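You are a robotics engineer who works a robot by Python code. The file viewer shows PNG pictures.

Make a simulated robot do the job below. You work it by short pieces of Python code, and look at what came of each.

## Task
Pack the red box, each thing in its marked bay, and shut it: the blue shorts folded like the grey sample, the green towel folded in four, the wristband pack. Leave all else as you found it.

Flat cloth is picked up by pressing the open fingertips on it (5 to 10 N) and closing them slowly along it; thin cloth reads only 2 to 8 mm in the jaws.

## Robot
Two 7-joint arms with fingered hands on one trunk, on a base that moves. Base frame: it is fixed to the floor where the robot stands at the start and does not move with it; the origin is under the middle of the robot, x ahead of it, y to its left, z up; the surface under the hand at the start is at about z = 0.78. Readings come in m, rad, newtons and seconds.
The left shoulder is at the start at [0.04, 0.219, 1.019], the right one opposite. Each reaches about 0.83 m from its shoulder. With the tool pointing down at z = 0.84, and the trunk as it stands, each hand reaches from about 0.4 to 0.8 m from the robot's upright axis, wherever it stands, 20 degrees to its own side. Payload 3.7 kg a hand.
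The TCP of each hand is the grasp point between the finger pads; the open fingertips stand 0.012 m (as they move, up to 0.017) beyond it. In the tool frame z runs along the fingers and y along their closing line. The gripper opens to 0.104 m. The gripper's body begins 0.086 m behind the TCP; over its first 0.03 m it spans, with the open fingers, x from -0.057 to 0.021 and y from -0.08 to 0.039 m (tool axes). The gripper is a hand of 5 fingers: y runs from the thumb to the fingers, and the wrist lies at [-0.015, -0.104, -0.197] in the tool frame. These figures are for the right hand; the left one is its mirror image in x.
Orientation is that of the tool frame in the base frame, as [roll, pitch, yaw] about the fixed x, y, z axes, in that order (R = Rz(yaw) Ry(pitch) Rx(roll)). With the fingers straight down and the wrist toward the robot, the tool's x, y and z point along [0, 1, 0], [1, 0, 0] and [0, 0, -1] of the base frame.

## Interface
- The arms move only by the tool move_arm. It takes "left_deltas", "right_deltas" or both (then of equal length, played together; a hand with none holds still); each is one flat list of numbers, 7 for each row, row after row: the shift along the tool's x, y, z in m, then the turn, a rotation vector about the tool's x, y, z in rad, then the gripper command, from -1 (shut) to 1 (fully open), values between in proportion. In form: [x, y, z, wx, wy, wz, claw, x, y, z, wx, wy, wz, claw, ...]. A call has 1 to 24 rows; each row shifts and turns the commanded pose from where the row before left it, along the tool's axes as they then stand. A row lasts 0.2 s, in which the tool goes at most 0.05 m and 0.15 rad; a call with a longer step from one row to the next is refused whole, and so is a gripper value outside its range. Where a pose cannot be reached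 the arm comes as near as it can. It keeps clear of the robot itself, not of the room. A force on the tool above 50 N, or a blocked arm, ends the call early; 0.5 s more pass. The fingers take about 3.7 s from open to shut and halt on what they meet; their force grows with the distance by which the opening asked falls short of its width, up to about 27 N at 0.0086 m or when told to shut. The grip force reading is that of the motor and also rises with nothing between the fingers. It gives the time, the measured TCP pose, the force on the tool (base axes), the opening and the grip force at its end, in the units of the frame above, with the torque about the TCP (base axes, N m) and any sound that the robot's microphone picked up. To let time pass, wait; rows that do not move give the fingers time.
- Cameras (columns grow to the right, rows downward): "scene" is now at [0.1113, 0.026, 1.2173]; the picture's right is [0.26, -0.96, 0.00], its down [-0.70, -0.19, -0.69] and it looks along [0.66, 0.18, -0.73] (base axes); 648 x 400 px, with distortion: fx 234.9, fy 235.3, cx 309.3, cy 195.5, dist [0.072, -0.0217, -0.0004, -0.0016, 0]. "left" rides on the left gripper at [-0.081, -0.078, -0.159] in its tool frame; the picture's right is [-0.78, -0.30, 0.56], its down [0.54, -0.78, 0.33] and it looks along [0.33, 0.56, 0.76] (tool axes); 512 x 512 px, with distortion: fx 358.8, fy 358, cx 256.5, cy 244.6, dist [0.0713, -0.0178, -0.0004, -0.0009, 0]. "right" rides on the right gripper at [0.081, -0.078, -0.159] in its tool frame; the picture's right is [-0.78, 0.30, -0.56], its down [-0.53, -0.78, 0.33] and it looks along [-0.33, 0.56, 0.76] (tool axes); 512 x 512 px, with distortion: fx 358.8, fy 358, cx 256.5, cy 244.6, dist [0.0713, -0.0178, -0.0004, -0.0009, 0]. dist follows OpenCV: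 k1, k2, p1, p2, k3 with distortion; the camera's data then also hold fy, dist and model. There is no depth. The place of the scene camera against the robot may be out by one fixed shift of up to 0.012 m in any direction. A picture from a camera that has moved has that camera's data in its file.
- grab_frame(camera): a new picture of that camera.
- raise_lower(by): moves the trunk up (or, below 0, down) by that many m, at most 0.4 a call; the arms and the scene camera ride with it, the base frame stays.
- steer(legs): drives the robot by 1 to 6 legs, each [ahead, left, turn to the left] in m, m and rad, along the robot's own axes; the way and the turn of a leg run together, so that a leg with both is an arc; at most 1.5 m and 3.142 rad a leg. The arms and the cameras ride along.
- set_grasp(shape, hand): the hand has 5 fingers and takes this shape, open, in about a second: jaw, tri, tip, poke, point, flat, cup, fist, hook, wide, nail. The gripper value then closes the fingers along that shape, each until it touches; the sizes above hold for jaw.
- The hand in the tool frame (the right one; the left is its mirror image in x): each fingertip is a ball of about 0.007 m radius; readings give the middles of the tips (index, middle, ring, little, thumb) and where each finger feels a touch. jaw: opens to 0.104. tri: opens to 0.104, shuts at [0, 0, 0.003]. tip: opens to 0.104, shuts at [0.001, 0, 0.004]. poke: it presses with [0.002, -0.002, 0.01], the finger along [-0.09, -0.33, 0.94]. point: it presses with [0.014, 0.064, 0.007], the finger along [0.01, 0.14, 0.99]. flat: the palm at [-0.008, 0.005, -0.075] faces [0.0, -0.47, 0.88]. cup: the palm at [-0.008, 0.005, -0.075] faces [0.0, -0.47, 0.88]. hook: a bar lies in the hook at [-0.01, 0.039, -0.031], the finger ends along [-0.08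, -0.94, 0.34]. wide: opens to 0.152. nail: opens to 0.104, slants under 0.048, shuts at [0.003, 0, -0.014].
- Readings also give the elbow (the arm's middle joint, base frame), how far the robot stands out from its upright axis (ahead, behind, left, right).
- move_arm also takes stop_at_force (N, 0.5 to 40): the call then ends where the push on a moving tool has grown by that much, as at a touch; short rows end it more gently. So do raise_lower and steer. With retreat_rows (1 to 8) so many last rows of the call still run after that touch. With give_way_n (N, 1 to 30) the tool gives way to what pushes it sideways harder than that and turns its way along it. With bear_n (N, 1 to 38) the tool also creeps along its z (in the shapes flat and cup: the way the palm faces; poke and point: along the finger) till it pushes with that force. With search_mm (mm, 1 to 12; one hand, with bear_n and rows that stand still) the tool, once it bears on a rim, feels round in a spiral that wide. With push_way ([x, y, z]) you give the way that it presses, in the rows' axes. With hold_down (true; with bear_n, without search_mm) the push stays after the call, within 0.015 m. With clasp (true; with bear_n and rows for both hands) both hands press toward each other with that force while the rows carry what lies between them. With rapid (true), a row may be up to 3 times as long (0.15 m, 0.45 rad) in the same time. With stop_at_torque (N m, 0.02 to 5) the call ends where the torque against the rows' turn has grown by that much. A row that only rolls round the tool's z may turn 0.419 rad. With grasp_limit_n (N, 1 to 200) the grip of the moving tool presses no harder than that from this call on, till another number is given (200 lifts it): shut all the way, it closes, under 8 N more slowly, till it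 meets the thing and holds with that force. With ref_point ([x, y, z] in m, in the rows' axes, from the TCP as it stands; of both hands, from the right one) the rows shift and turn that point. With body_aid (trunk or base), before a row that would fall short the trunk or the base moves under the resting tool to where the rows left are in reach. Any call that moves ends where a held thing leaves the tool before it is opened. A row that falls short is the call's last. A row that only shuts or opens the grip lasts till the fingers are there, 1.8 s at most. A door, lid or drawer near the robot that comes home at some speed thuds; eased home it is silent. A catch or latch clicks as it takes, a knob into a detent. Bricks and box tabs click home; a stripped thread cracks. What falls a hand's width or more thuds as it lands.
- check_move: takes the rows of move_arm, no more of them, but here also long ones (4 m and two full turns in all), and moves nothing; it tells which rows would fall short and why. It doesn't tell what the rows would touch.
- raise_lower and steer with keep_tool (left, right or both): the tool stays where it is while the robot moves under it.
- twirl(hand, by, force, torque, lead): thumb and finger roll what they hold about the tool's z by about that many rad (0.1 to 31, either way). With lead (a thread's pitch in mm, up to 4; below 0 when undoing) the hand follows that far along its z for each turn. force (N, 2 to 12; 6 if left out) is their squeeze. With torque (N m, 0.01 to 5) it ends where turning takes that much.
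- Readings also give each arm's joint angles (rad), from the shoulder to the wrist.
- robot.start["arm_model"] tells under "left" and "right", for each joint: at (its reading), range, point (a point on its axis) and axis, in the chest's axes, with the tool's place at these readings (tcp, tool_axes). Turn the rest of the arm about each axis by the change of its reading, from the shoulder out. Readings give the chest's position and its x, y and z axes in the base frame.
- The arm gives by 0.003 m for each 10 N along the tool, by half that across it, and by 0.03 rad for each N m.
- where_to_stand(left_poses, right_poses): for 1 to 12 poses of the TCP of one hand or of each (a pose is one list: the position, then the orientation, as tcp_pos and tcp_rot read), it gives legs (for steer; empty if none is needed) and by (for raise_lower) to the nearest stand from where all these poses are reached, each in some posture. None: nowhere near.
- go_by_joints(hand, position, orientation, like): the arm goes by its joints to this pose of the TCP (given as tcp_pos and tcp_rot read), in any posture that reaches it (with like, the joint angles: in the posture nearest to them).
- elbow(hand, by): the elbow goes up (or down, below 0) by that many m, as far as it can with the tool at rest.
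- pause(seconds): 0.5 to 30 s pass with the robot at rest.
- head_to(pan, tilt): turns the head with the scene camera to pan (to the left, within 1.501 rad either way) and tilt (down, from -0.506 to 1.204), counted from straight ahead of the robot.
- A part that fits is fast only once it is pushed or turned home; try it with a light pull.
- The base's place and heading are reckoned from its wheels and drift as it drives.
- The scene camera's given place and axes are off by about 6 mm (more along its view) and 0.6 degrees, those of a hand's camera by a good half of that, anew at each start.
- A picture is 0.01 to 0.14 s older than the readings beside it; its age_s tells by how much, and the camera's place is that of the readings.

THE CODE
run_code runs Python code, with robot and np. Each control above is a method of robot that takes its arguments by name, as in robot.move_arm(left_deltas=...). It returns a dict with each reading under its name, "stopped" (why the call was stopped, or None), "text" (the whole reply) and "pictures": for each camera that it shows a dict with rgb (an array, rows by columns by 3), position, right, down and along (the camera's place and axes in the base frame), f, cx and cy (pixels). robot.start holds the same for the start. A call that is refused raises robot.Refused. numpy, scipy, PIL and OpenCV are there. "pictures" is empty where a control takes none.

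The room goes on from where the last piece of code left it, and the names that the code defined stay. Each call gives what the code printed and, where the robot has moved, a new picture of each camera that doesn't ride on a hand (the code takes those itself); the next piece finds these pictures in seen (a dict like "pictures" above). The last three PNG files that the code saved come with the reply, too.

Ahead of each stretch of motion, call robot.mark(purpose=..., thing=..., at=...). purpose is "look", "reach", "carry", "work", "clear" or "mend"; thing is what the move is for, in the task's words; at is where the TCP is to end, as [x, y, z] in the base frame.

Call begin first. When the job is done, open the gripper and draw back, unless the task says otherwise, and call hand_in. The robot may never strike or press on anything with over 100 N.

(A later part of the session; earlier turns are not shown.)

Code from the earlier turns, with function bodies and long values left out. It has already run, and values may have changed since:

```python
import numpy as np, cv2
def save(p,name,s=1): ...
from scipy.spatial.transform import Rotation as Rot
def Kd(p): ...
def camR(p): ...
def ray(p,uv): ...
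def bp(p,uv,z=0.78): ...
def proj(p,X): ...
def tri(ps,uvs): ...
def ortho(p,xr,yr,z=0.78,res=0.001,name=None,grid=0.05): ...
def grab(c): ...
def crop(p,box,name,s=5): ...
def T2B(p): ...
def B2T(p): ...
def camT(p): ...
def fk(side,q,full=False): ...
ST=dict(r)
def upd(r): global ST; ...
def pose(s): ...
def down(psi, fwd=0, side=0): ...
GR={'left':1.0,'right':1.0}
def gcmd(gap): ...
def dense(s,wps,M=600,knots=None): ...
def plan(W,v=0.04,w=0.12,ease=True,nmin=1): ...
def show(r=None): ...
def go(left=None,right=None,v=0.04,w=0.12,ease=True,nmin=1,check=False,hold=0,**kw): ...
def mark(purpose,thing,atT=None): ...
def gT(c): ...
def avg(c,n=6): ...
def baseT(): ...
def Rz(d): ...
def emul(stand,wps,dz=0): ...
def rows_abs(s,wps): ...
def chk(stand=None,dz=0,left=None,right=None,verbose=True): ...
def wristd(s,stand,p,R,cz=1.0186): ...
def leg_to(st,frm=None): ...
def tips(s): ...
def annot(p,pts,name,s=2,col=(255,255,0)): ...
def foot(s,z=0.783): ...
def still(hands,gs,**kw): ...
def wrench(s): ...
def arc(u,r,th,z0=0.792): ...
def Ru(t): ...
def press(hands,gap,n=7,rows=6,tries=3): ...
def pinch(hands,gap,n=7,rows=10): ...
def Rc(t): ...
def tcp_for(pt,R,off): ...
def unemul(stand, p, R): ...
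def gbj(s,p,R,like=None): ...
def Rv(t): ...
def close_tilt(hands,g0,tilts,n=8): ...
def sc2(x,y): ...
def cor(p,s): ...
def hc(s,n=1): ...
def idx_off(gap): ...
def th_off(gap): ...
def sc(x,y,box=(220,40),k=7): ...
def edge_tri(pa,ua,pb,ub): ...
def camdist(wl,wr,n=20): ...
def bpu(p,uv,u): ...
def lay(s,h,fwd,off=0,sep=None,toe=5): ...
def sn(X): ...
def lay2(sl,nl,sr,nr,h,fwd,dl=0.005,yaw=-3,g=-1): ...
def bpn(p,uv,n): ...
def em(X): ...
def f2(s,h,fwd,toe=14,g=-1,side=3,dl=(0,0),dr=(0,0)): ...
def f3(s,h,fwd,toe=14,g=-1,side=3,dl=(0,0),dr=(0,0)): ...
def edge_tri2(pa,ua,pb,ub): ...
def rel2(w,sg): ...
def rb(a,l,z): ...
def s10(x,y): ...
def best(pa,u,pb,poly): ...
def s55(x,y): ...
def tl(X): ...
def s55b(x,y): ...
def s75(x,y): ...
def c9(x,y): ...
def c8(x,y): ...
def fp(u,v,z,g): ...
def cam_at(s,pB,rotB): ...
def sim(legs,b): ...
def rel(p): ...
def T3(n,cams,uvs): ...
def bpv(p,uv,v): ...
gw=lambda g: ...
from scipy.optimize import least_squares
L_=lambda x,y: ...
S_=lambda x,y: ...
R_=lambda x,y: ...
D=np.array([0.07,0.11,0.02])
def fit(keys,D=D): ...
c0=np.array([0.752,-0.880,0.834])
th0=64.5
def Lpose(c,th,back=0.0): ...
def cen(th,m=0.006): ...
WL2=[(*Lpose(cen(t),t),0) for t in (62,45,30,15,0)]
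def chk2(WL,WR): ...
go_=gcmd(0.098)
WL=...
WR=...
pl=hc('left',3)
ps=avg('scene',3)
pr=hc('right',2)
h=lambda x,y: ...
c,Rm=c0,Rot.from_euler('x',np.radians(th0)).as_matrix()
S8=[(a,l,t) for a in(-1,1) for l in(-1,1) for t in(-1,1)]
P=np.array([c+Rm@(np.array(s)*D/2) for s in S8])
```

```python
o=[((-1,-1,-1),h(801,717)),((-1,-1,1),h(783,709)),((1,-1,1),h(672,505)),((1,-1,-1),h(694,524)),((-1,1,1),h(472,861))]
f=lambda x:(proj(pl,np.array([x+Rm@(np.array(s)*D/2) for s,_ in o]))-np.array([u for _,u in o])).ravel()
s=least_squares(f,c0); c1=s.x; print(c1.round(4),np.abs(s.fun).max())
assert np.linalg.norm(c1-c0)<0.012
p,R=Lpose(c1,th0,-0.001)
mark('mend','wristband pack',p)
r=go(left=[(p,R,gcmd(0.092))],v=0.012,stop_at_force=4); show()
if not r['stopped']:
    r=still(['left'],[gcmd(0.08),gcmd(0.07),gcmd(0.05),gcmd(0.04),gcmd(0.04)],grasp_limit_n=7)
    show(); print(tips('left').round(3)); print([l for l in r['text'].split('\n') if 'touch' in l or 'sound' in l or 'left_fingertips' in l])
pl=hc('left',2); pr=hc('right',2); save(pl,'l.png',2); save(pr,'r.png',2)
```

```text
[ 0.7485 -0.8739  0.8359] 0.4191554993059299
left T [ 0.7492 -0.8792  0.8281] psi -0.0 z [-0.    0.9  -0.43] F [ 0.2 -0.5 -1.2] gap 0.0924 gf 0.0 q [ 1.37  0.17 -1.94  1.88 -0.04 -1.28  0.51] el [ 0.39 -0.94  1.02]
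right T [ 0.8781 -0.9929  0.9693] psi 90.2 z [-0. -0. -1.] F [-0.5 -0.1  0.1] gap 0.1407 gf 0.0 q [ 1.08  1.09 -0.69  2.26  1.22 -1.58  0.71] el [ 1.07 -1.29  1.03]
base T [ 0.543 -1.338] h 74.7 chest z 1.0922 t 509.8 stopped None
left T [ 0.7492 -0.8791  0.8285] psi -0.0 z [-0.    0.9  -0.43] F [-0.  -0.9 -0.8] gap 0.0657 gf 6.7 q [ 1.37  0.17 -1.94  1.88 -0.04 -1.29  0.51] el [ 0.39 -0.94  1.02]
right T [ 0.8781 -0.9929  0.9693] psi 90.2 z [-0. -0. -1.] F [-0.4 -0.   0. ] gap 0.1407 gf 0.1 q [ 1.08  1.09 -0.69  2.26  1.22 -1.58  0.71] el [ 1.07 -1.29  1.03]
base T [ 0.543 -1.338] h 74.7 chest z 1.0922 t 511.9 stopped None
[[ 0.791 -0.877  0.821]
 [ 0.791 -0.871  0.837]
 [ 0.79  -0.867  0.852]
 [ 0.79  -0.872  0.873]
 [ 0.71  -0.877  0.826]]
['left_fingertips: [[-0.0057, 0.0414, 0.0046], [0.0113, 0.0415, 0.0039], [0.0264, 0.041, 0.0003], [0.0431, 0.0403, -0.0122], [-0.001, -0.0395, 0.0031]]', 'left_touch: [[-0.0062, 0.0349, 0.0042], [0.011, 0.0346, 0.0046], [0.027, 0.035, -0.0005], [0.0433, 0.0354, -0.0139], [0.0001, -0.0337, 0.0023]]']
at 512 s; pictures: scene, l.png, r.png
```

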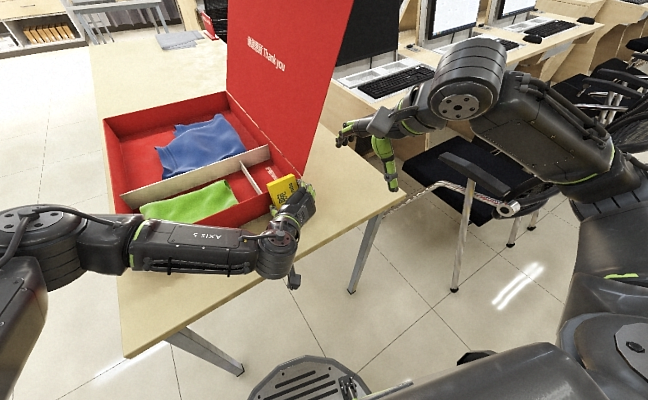

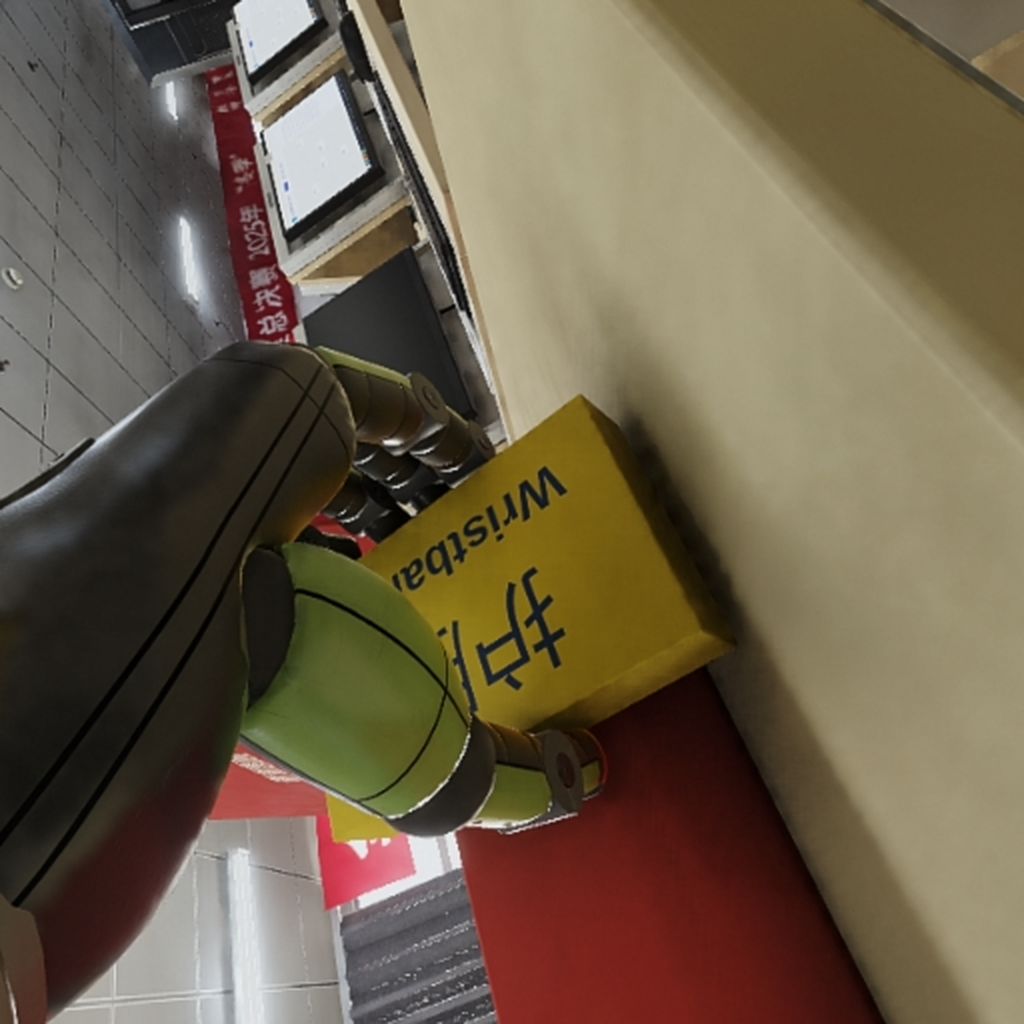

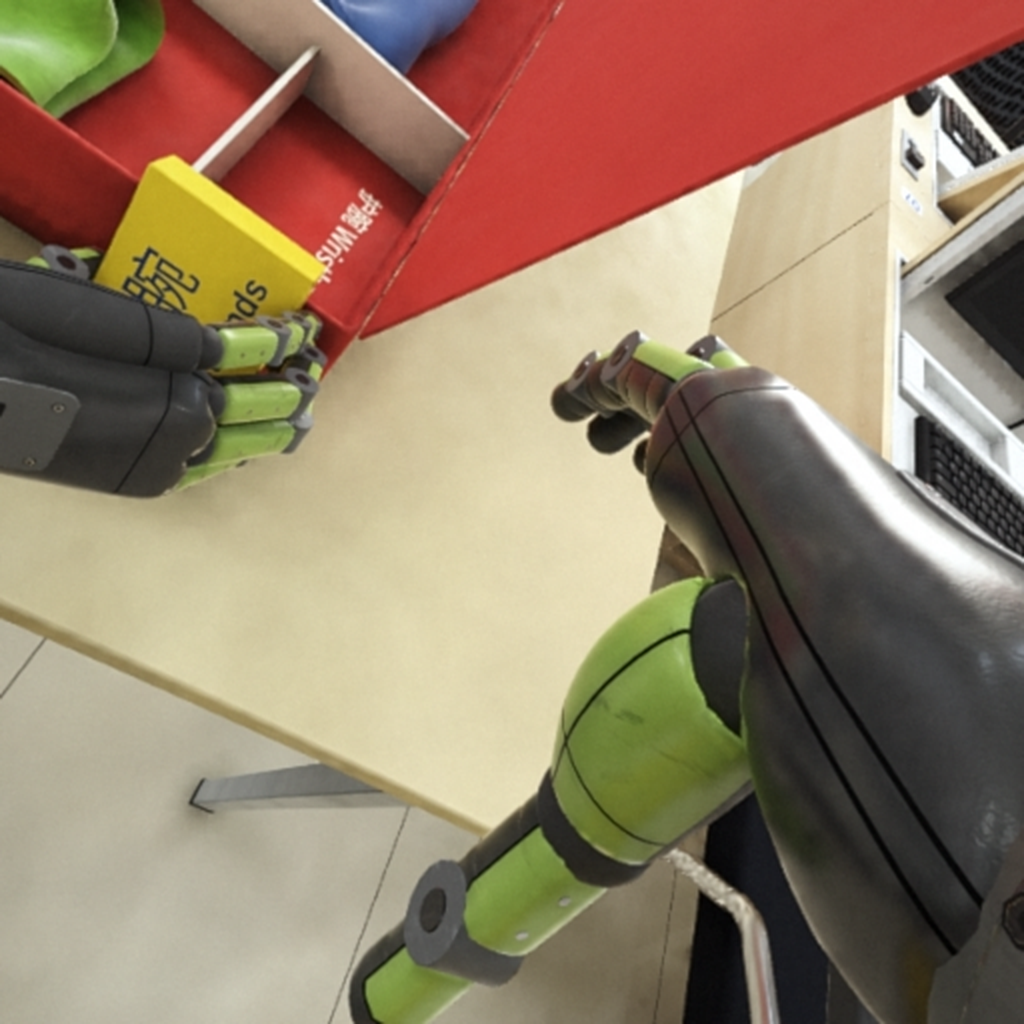

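```python
o=[((1,-1,1),h(582,393)),((1,-1,-1),h(622,432)),((-1,-1,1),h(700,630)),((-1,-1,-1),h(737,647)),((-1,1,1),h(333,843))]
def f(x):
    Rm=Rot.from_rotvec(x[3:]).as_matrix(); return (proj(pl,np.array([x[:3]+Rm@(np.array(s)*D/2) for s,_ in o]))-np.array([u for _,u in o])).ravel()
s=least_squares(f,np.r_[c1,np.radians(th0),0,0]); c2=s.x[:3]; Rm2=Rot.from_rotvec(s.x[3:]).as_matrix(); print(c2.round(4),np.abs(s.fun).max(),Rm2.round(3))
p,R=pose('left'); cin=R.T@(c2-p); Rin=R.T@Rm2; print(cin.round(4),Rin.round(3))
print('low z',[(c2+Rm2@(np.array([a,-1,-1])*D/2))[2].round(4) for a in (-1,1)])
```

```text
[ 0.7497 -0.8762  0.8357] 1.8896531500719504 [[ 0.999 -0.012  0.053]
 [ 0.053  0.458 -0.887]
 [-0.014  0.889  0.458]]
[ 0.0078  0.0005 -0.0005] [[ 0.013  0.999  0.03 ]
 [ 0.998 -0.014  0.053]
 [ 0.053  0.029 -0.998]]
low z [np.float64(0.7827), np.float64(0.7818)]
at 512 s; pictures: none, as the robot has not moved
```

```python
g=GR['left']
def Lp(c,th):
    R=down(0,0,th); return np.array(c)-R@cin,R
def cen(th,m):
    t=np.radians(th); return np.array([0.752,np.interp(th,[0,15,30,45,60],[-0.944,-0.940,-0.930,-0.914,-0.892]),0.783+0.055*np.sin(t)+0.01*np.cos(t)+m])
W=[(*Lp(cen(t,m),t),g) for t,m in ((59,0.006),(45,0.009),(30,0.011),(15,0.013),(1,0.012))]
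pe,Re=Lp(cen(0,-0.004),0)
mark('mend','wristband pack',pe)
r=go(left=W,v=0.015,w=0.08); show()
if not r['stopped']:
    r=go(left=[(pe,Re,g)],v=0.004,ease=False,stop_at_force=2.5); show(); print(tips('left').round(3))
pl=hc('left',2); pr=hc('right',2); save(pl,'l.png',2); save(pr,'r.png',2)
```

```text
left T [ 0.7512 -0.9509  0.8058] psi 0.0 z [ 0.    0.02 -1.  ] F [-0.4 -0.1 -0.6] gap 0.0655 gf 6.8 q [ 1.38  0.29 -1.63  1.69  1.27 -0.84  0.14] el [ 0.35 -0.93  1.03]
right T [ 0.878  -0.9929  0.9693] psi 90.2 z [-0. -0. -1.] F [-0.1 -0.1  0. ] gap 0.1407 gf 0.0 q [ 1.08  1.09 -0.69  2.26  1.22 -1.58  0.71] el [ 1.07 -1.29  1.03]
base T [ 0.543 -1.338] h 74.7 chest z 1.0921 t 515.4 stopped None
STOPPED stopped in row 5 (left hand): the force on the tool changed by as much as was asked; the commanded pose now lies on the row's line, as far along as the tool got
left T [ 0.7516 -0.9513  0.7939] psi -0.0 z [-0.    0.01 -1.  ] F [-0.2 -0.3  0.5] gap 0.0664 gf 6.9 q [ 1.36  0.28 -1.63  1.66  1.27 -0.83  0.12] el [ 0.35 -0.93  1.03]
right T [ 0.878  -0.9929  0.9693] psi 90.2 z [-0. -0. -1.] F [-0.5  0.  -0.1] gap 0.1407 gf 0.1 q [ 1.08  1.09 -0.69  2.26  1.22 -1.58  0.71] el [ 1.07 -1.29  1.03]
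base T [ 0.543 -1.338] h 74.7 chest z 1.0921 t 516.9 stopped stopped in row 5 (left hand): the force on the tool changed by as much as was asked; the commanded pose now lies on the row's line, as far along as the tool got
[[ 0.791 -0.957  0.79 ]
 [ 0.793 -0.94   0.79 ]
 [ 0.793 -0.925  0.794]
 [ 0.792 -0.908  0.806]
 [ 0.711 -0.951  0.791]]
at 517 s; pictures: scene, l.png, r.png
```

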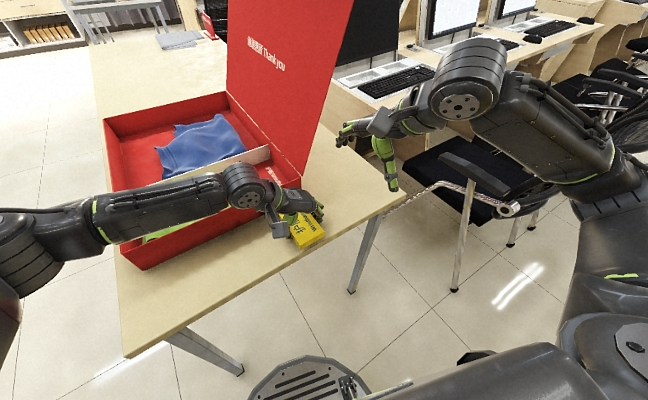

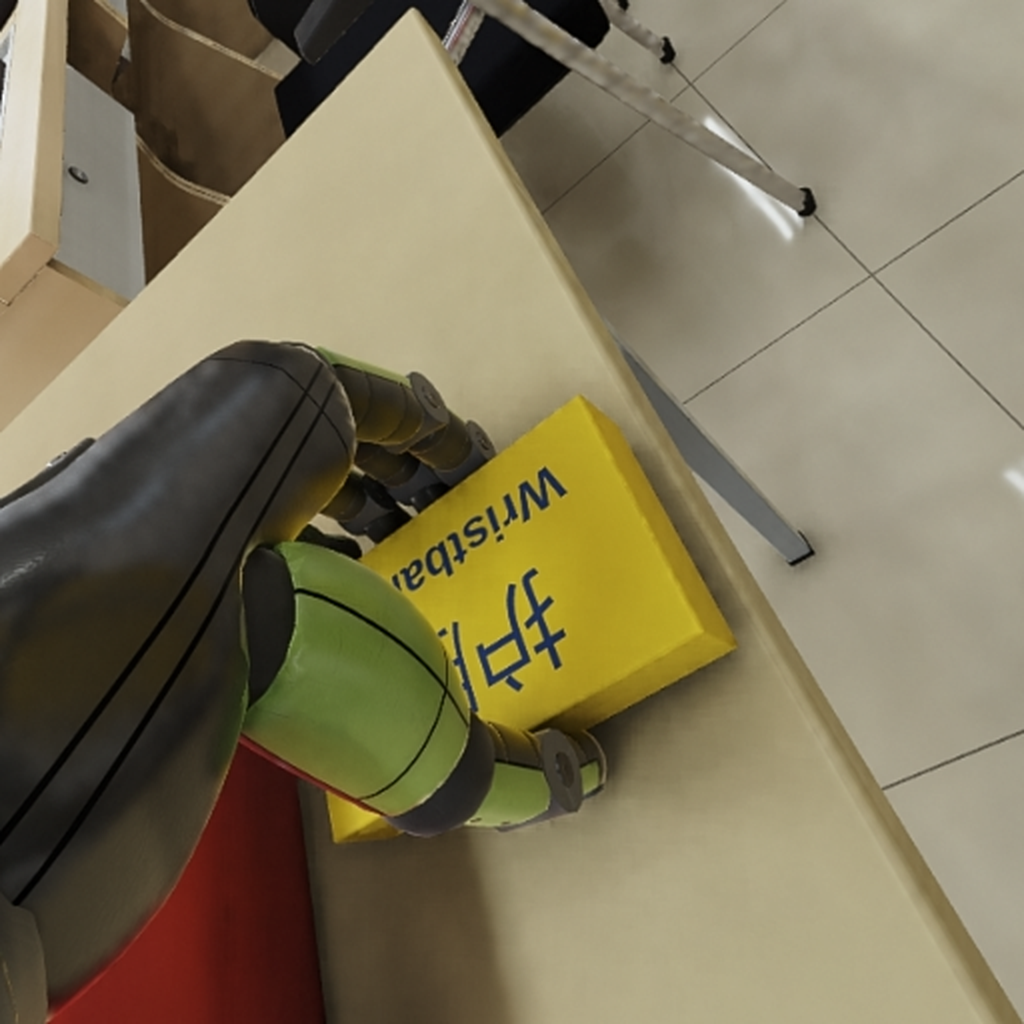

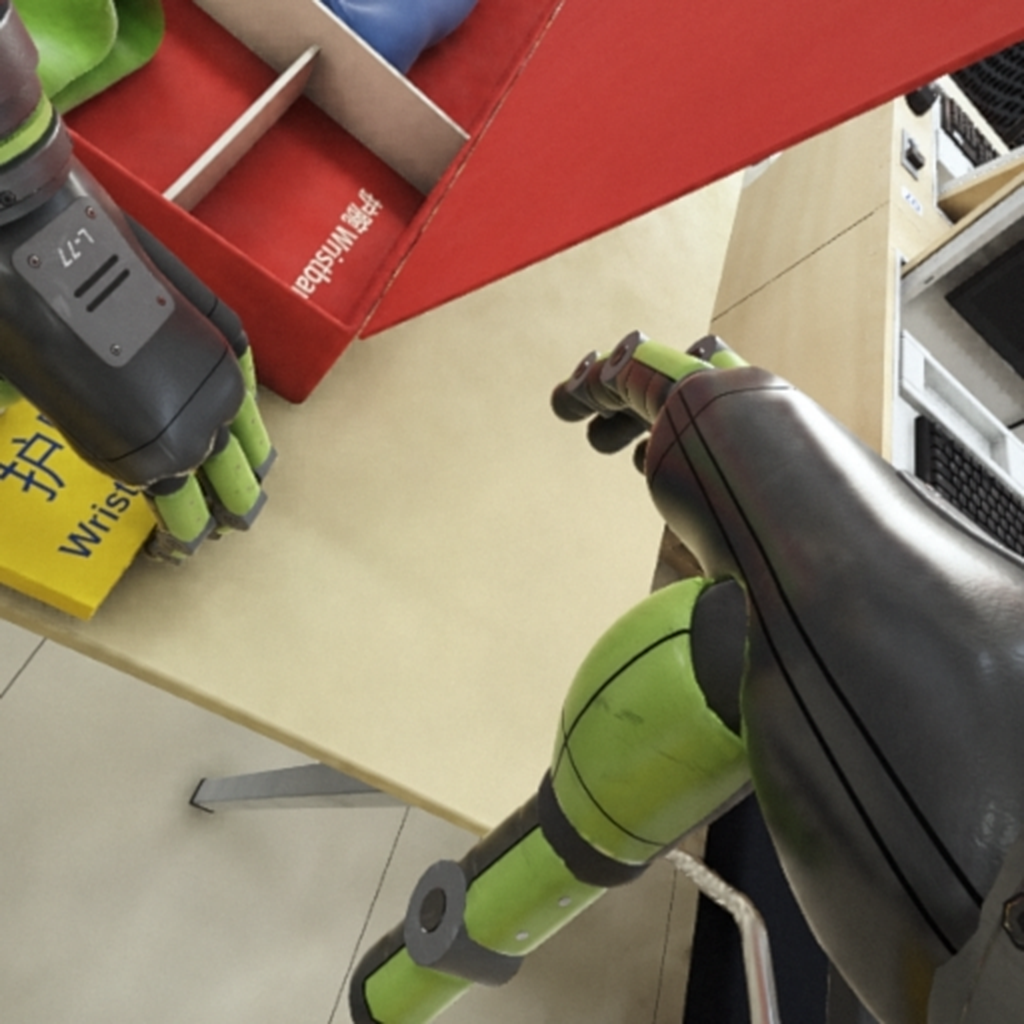

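```python
p,R=pose('left')
mark('clear','wristband pack',[0.45,-0.95,0.975])
r=go(left=[(p+[0,0,0.001],down(0,0,0),gcmd(0.09))],nmin=4,ease=False,hold=1)
WL=[([0.752,-0.952,0.84],down(0,0,0),gcmd(0.092)),([0.68,-0.945,0.90],down(3,4,0),gcmd(0.085)),([0.55,-0.94,0.955],down(18,10,0),gcmd(0.07)),([0.45,-0.95,0.975],down(30,14,0),gcmd(0.06))]
pR,RR_=pose('right')
WR=[(pR,RR_,gw(0.14)),(pR+[-0.004,0,-0.002],RR_,gw(0.14)),([0.82,-0.975,0.94],down(90),gw(0.14)),([0.742,-0.955,0.875],down(90),gw(0.14))]
print(camdist(WL,WR).min(1)); go(left=WL,right=WR,check=True)
r=go(left=WL,right=WR,v=0.035,w=0.11); show(); print(ST['right_fingertips'])
pl=hc('left',2); pr=hc('right',4); save(pl,'l.png',2); save(pr,'r.png',2)
```

```text
[0.183 0.185]
13 rows; every row is in reach
left fingertips at the last pose, as now bent (base frame): [[0.69, -0.797, 0.983], [0.679, -0.785, 0.983], [0.667, -0.774, 0.987], [0.653, -0.765, 1.002], [0.611, -0.863, 0.959]]
right fingertips at the last pose, as now bent (base frame): [[0.912, -0.694, 0.885], [0.928, -0.69, 0.883], [0.945, -0.687, 0.886], [0.961, -0.687, 0.907], [0.951, -0.844, 0.884]]
left T [ 0.4502 -0.9505  0.9746] psi 30.4 z [ 0.21  0.12 -0.97] F [-0.3 -0.4 -0.7] gap 0.0613 gf 0.0 q [ 1.51  1.52 -1.29  2.48  1.54 -0.84  0.26] el [ 0.05 -1.13  1.1 ]
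right T [ 0.7425 -0.9551  0.8747] psi 90.2 z [ 0. -0. -1.] F [-0.2  0.1  0. ] gap 0.1407 gf 0.0 q [ 1.    0.66 -1.02  2.26  0.73 -1.66  1.  ] el [ 1.   -1.19  0.96]
base T [ 0.543 -1.338] h 74.7 chest z 1.0935 t 522.3 stopped None
[[0.0056, 0.0762, -0.0099], [-0.0117, 0.0774, -0.0082], [-0.0282, 0.0772, -0.0107], [-0.044, 0.0736, -0.0321], [0.0006, -0.0778, -0.0099]]
at 522 s; pictures: scene, l.png, r.png
```

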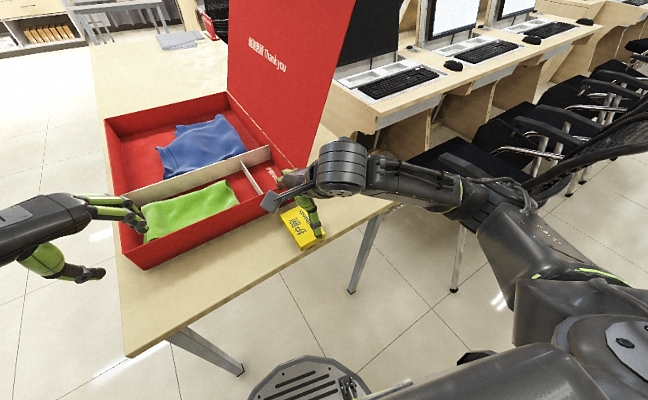

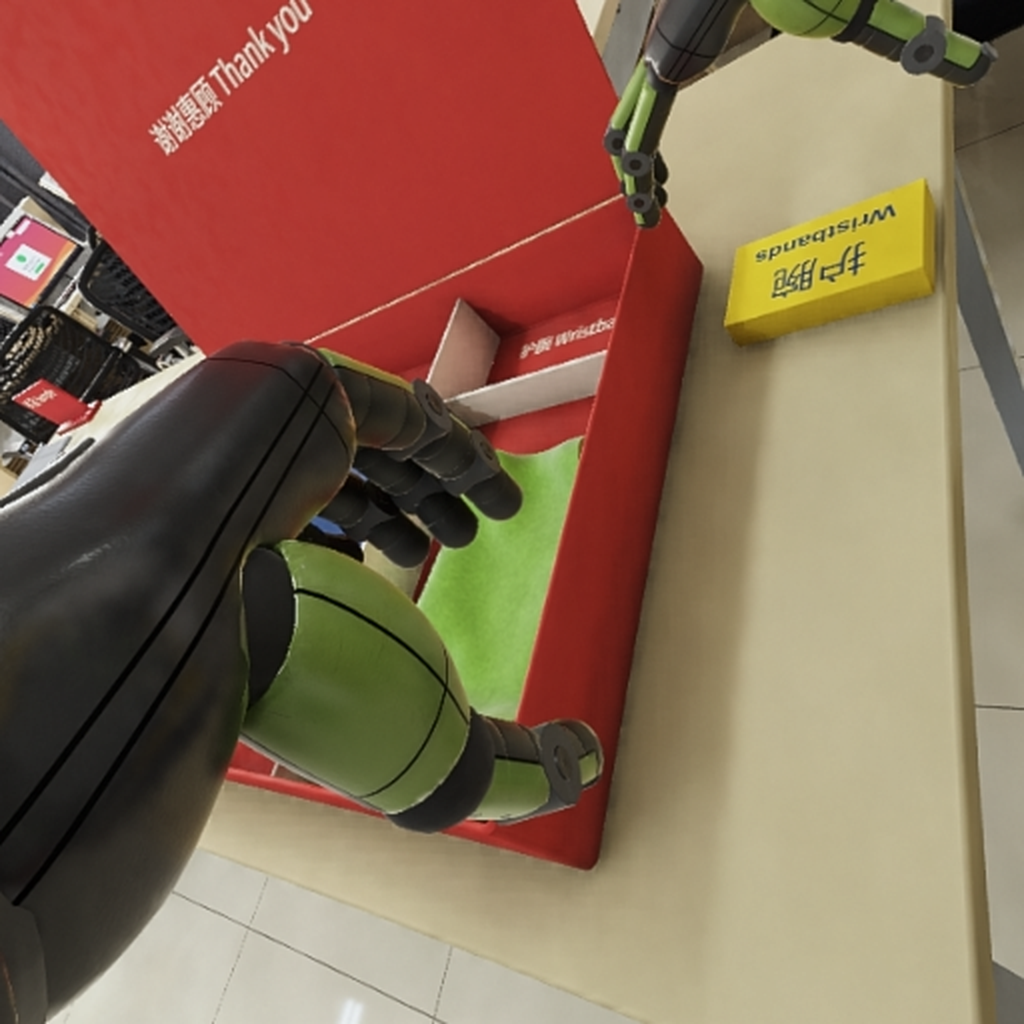

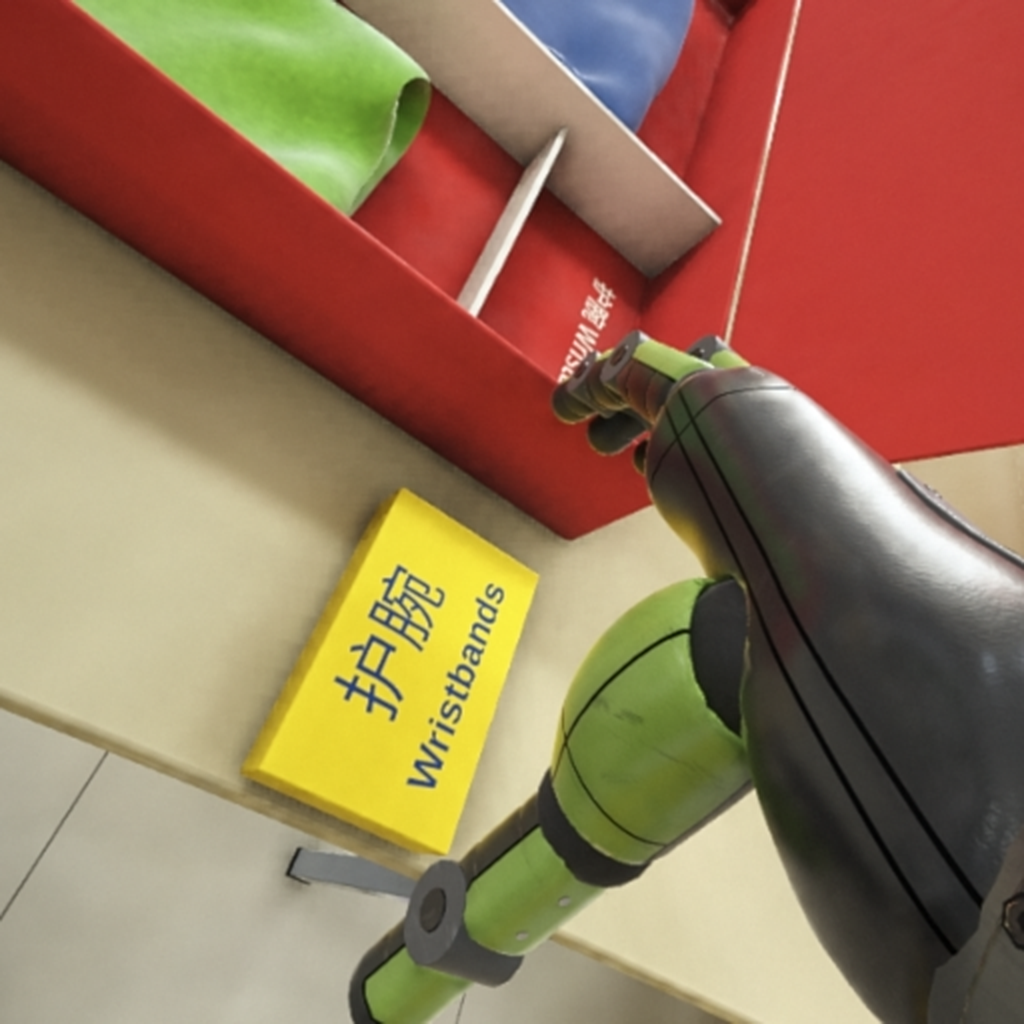

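```python
o=[((-1,1,1),h(403,487)),((1,1,1),h(539,575)),((1,-1,1),h(446,853)),((-1,-1,1),h(258,772)),((-1,-1,-1),h(242,770))]
def f(x):
    Rm=Rz(x[3]); return (proj(pr,np.array([x[:3]+Rm@(np.array(s)*D/2) for s,_ in o]))-np.array([u for _,u in o])).ravel()
s=least_squares(f,[0.752,-0.944,0.79,0]); print(s.x.round(4),np.abs(s.fun).max())
print('top',bp(pr,[u for _,u in o[:4]],0.80).round(4)[:,:2].tolist())
print('wall bot',bp(pr,[h(570,541),h(0,158)],0.78).round(4)[:,:2].tolist(),'rim',bp(pr,[h(70,0),h(555,385)],0.856).round(4)[:,:2].tolist())
print('bay floor',bp(pr,[h(652,279),h(545,188)],0.783).round(4)[:,:2].tolist(),'cross top',bp(pr,[h(565,130),h(477,318)],0.82).round(4)[:,:2].tolist())
print('edge',bp(pr,[h(0,690),h(415,868)],0.78).round(4)[:,:2].tolist())
```

```text
[ 0.7564 -0.9416  0.788  -0.0101] 1.5839490997115035
top [[0.7214, -0.8875], [0.7905, -0.8874], [0.7899, -0.9966], [0.721, -0.9978]]
wall bot [[0.8117, -0.8497], [0.5497, -0.8517]] rim [[0.5643, -0.8479], [0.7415, -0.8492]]
bay floor [[0.8099, -0.6494], [0.723, -0.6534]] cross top [[0.7099, -0.6584], [0.7127, -0.8098]]
edge [[0.6504, -1.0017], [0.7909, -1.0019]]
at 522 s; pictures: none, as the robot has not moved
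```

```python
R=down(90.0)
mark('reach','wristband pack',[0.745,-0.9445,0.789])
r=go(right=[([0.7445,-0.949,0.845],R,gw(0.132)),([0.745,-0.9455,0.815],R,gw(0.131))],v=0.015,hold=1); show(); print(tips('right').round(4))
pl=hc('left',2); crop(pl,(280,0,512,200),'l.png',4)
```

```text
left T [ 0.45   -0.9506  0.9746] psi 30.4 z [ 0.21  0.12 -0.97] F [-0.3 -0.7 -0.6] gap 0.0611 gf 0.1 q [ 1.51  1.52 -1.29  2.48  1.54 -0.84  0.26] el [ 0.05 -1.13  1.1 ]
right T [ 0.7456 -0.9454  0.8153] psi 89.8 z [ 0.  0. -1.] F [-0.2  0.3 -0.1] gap 0.1315 gf 0.1 q [ 0.88  0.67 -1.09  2.18  0.58 -1.52  0.98] el [ 1.   -1.21  0.94]
base T [ 0.543 -1.338] h 74.7 chest z 1.0935 t 524.2 stopped None
[[ 0.7399 -0.8745  0.8212]
 [ 0.7572 -0.8726  0.8201]
 [ 0.7736 -0.8729  0.8235]
 [ 0.7888 -0.8747  0.8433]
 [ 0.7444 -1.0181  0.8214]]
at 524 s; pictures: scene, l.png
```

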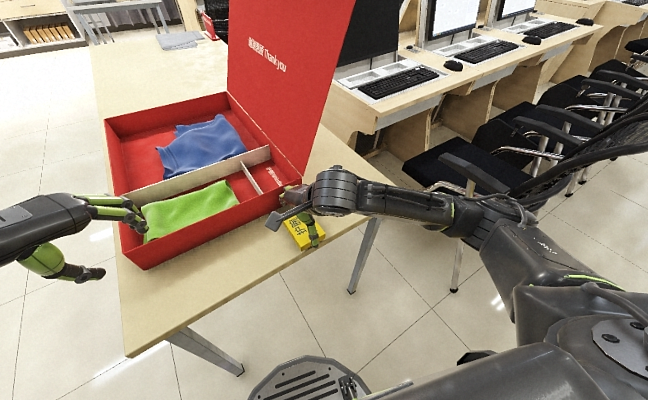

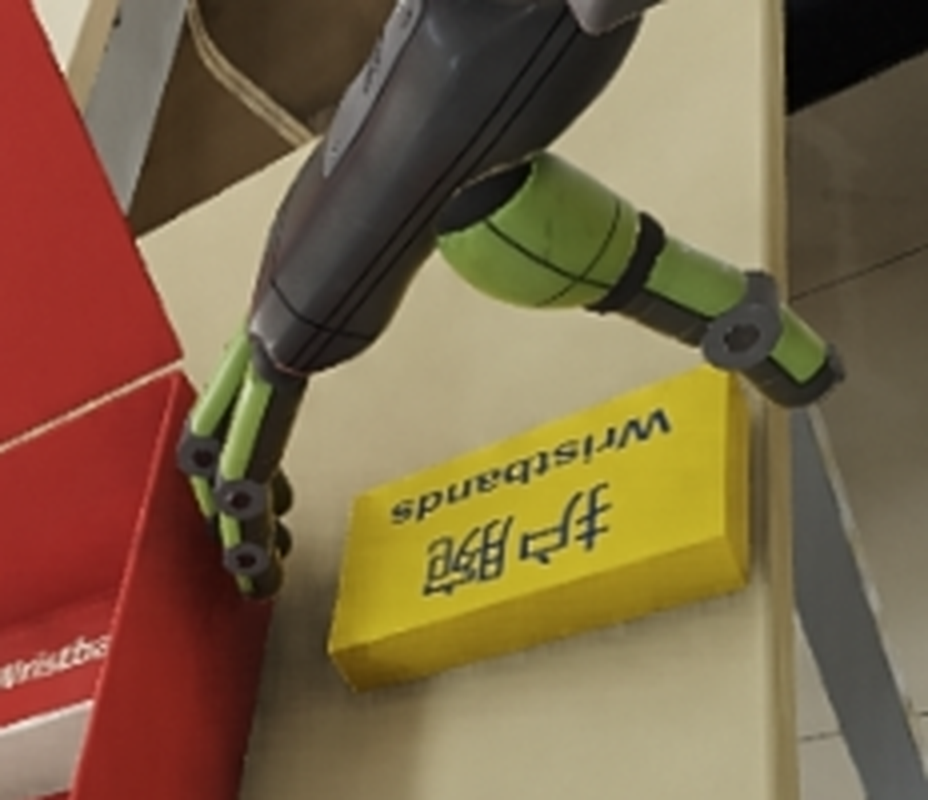

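```python
r=go(right=[([0.745,-0.9435,0.7885],R,gw(0.131))],v=0.008,stop_at_force=3); show()
if not r['stopped']:
    r=go(right=[([0.745,-0.9405,0.7885],R,gw(0.11)),([0.745,-0.940,0.7885],R,-1)],nmin=5,ease=False,hold=2,grasp_limit_n=7)
    show(); print(tips('right').round(4)); print([l for l in r['text'].split('\n') if 'touch' in l or 'sound' in l or 'right_fingertips' in l])
pl=hc('left',2); crop(pl,(280,0,512,200),'l.png',4); pr=hc('right',2); save(pr,'r.png',2)
```

```text
left T [ 0.45   -0.9506  0.9747] psi 30.3 z [ 0.21  0.12 -0.97] F [-0.3 -0.7 -0.6] gap 0.0611 gf 0.1 q [ 1.52  1.52 -1.29  2.48  1.55 -0.84  0.26] el [ 0.05 -1.13  1.1 ]
right T [ 0.7441 -0.943   0.7886] psi 89.8 z [-0.  0. -1.] F [-0.1  0.4  0. ] gap 0.131 gf 0.0 q [ 0.85  0.68 -1.14  2.15  0.52 -1.45  1.  ] el [ 1.   -1.21  0.93]
base T [ 0.543 -1.338] h 74.7 chest z 1.092 t 525.8 stopped None
left T [ 0.4499 -0.951   0.9747] psi 30.3 z [ 0.21  0.12 -0.97] F [-0.1 -0.6 -0.5] gap 0.0611 gf 0.1 q [ 1.52  1.52 -1.29  2.48  1.55 -0.84  0.26] el [ 0.05 -1.13  1.1 ]
right T [ 0.7449 -0.9409  0.7897] psi 90.4 z [-0. -0. -1.] F [-0.  -0.6  2.5] gap 0.1113 gf 7.1 q [ 0.86  0.68 -1.13  2.14  0.54 -1.44  0.98] el [ 1.   -1.21  0.93]
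base T [ 0.543 -1.338] h 74.7 chest z 1.092 t 527.9 stopped None
[[ 0.7387 -0.8778  0.7894]
 [ 0.7556 -0.8791  0.7878]
 [ 0.7726 -0.8798  0.7896]
 [ 0.7869 -0.8847  0.8087]
 [ 0.7456 -1.0007  0.7892]]
['right_fingertips: [[0.0058, 0.0631, 0.0002], [-0.0111, 0.0617, 0.0018], [-0.0281, 0.0609, -0.0001], [-0.0423, 0.0559, -0.0192], [-0.0003, -0.0598, 0.0006]]', 'right_touch: [[0.0074, 0.0564, -0.0109], [-0.0116, 0.0558, 0.0018], [-0.0278, 0.0544, -0.0041], -, [0.001, -0.0528, -0.0115]]']
at 528 s; pictures: scene, l.png, r.png
```

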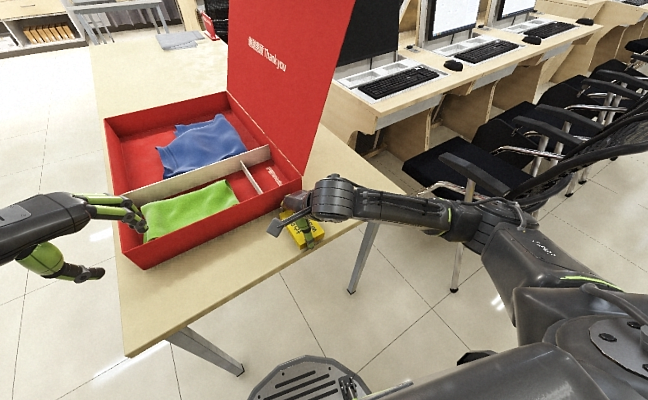

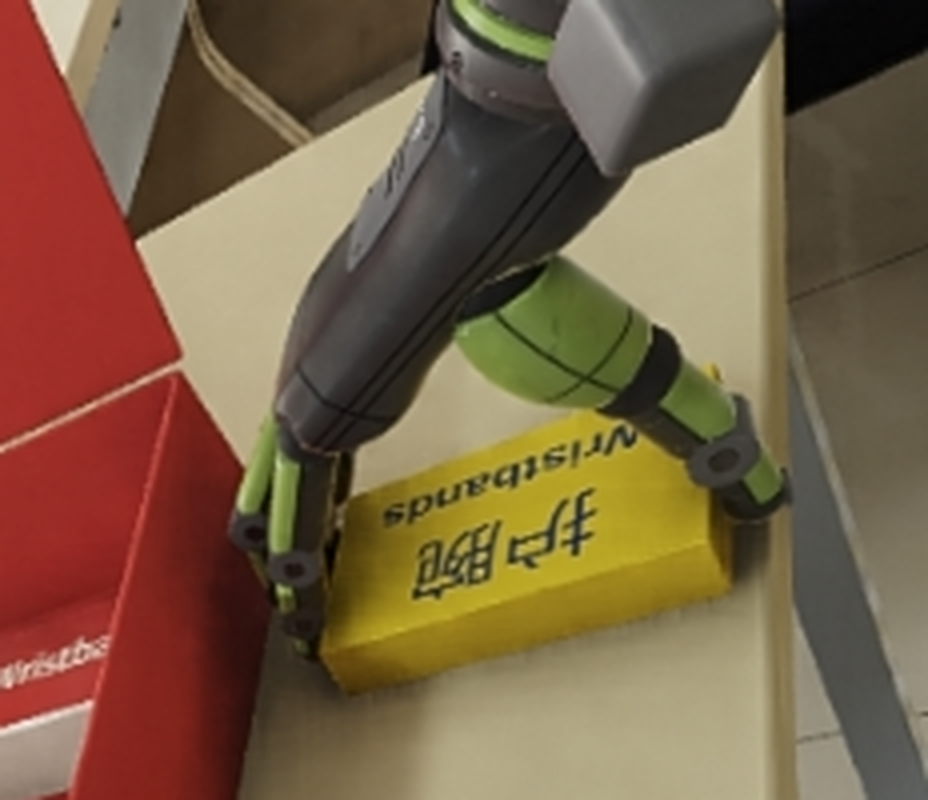

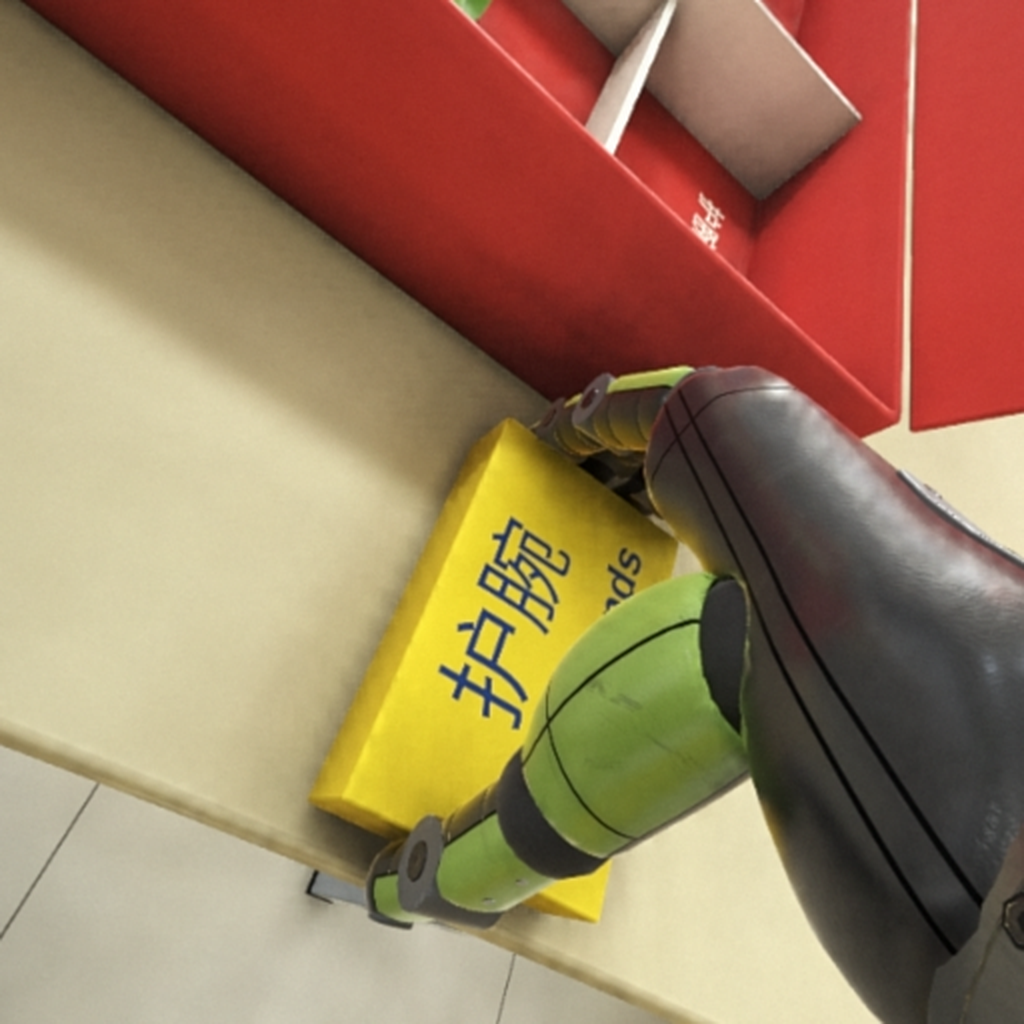

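```python
R=down(90.3); g=-1
mark('carry','wristband pack',[0.7465,-0.755,0.793])
r=go(right=[([0.745,-0.941,0.83],R,g)],v=0.014); show(); print([l for l in r['text'].split('\n') if 'touch' in l or 'sound' in l or 'right_fingertips' in l])
pl=hc('left',2); crop(pl,(280,0,512,200),'l.png',4); pr2=hc('right',2); save(pr2,'r.png',2)
```

```text
left T [ 0.45   -0.9506  0.9745] psi 30.3 z [ 0.21  0.12 -0.97] F [-0.1 -0.6 -0.6] gap 0.0611 gf 0.0 q [ 1.52  1.52 -1.29  2.48  1.55 -0.84  0.26] el [ 0.05 -1.13  1.1 ]
right T [ 0.7451 -0.941   0.8288] psi 90.3 z [ 0.   -0.01 -1.  ] F [-0.2  0.4 -0.6] gap 0.1113 gf 6.6 q [ 0.93  0.66 -1.08  2.18  0.63 -1.54  0.98] el [ 1.   -1.2   0.94]
base T [ 0.543 -1.338] h 74.7 chest z 1.092 t 529.0 stopped None
['right_fingertips: [[0.0058, 0.0631, 0.0002], [-0.0111, 0.0617, 0.0018], [-0.0273, 0.0612, -0.0007], [-0.0423, 0.0559, -0.0192], [-0.0003, -0.0598, 0.0006]]', 'right_touch: [[0.0072, 0.0567, -0.011], [-0.0119, 0.0564, 0.0022], [-0.0278, 0.0562, -0.0036], -, [0.0016, -0.0521, -0.0098]]']
at 529 s; pictures: scene, l.png, r.png
```

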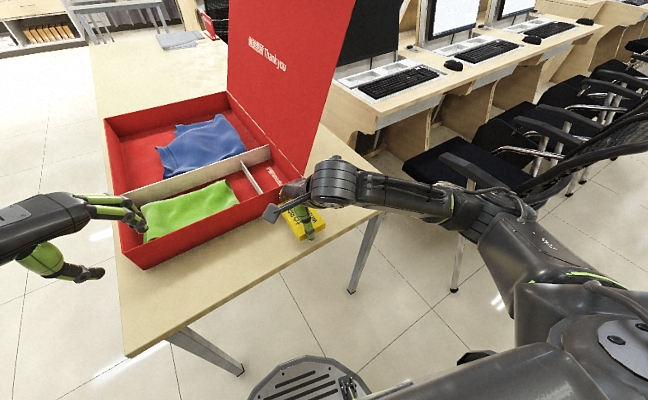

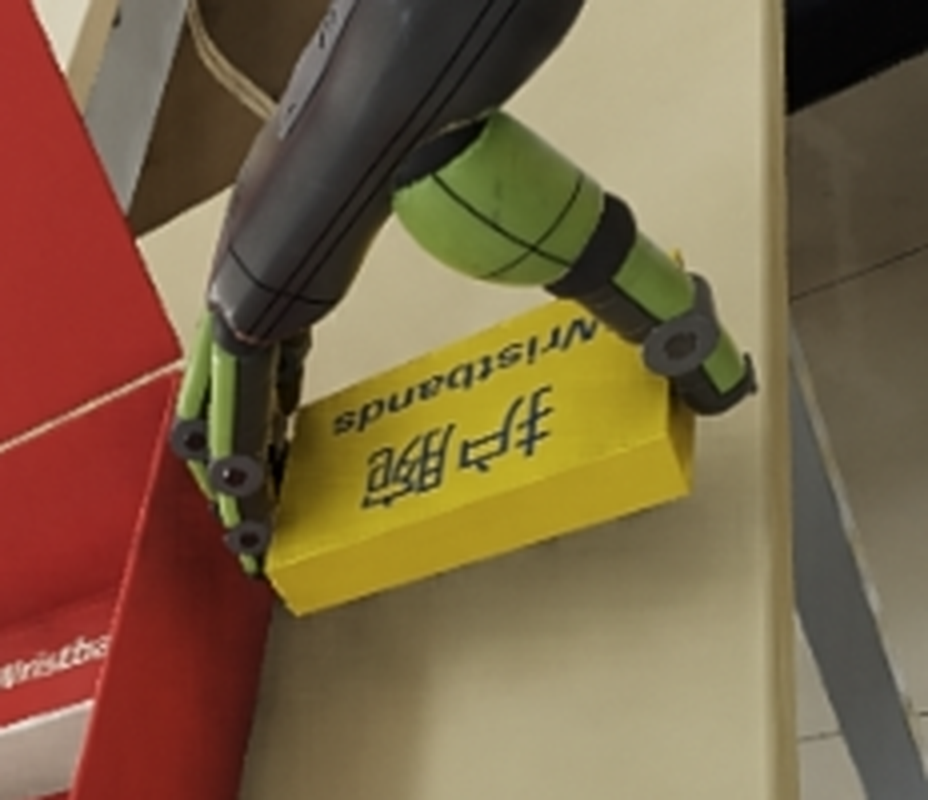

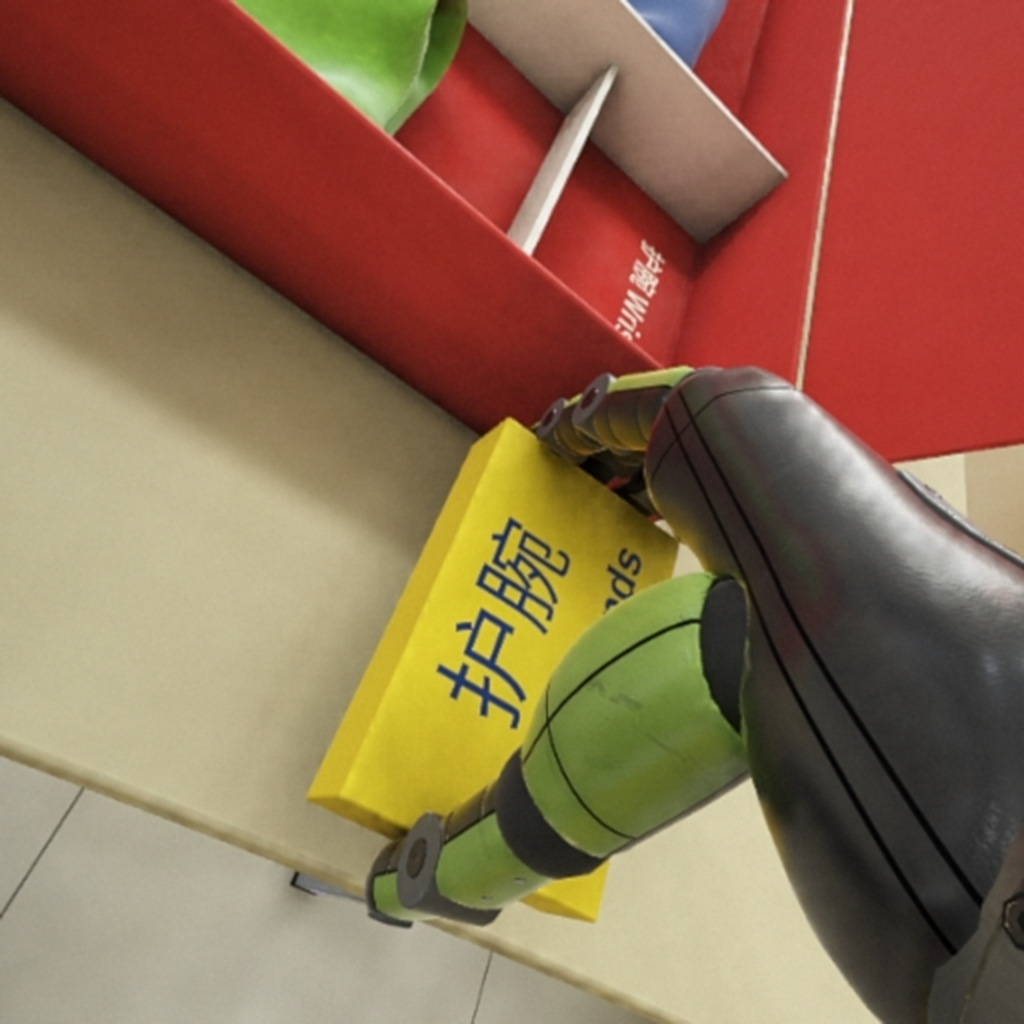

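```python
W=[([0.7445,-0.939,0.872],R,g),([0.743,-0.91,0.887],R,g),([0.743,-0.79,0.887],R,g),([0.7455,-0.758,0.873],R,g),([0.7465,-0.755,0.838],R,g)]
r=go(right=W,v=0.022); show(); print([l for l in r['text'].split('\n') if 'touch' in l or 'sound' in l or 'right_fingertips' in l])
pl=hc('left',2); crop(pl,(180,0,440,240),'l.png',4); pr=hc('right',3); save(pr,'r.png',2)
```

```text
left T [ 0.4499 -0.9503  0.9745] psi 30.4 z [ 0.21  0.12 -0.97] F [-0.1 -0.5 -0.5] gap 0.0611 gf 0.0 q [ 1.52  1.52 -1.28  2.48  1.55 -0.84  0.26] el [ 0.05 -1.13  1.1 ]
right T [ 0.7473 -0.7549  0.8389] psi 90.3 z [ 0.  0. -1.] F [-0.1 -0.1 -0.6] gap 0.1117 gf 7.0 q [ 1.14  0.31 -1.06  1.37  0.7  -1.29  0.63] el [ 0.92 -1.1   0.97]
base T [ 0.543 -1.338] h 74.7 chest z 1.0914 t 532.7 stopped None
['right_fingertips: [[0.0062, 0.062, -0.0006], [-0.0102, 0.0607, 0.0015], [-0.0275, 0.06, 0.0001], [-0.0423, 0.0559, -0.0192], [0.0001, -0.0608, 0.0017]]', 'right_touch: [[0.0076, 0.0555, -0.0115], [-0.0114, 0.0549, 0.0022], [-0.0269, 0.0551, -0.0024], -, [-0.0001, -0.0531, -0.0109]]']
at 533 s; pictures: scene, l.png, r.png
```

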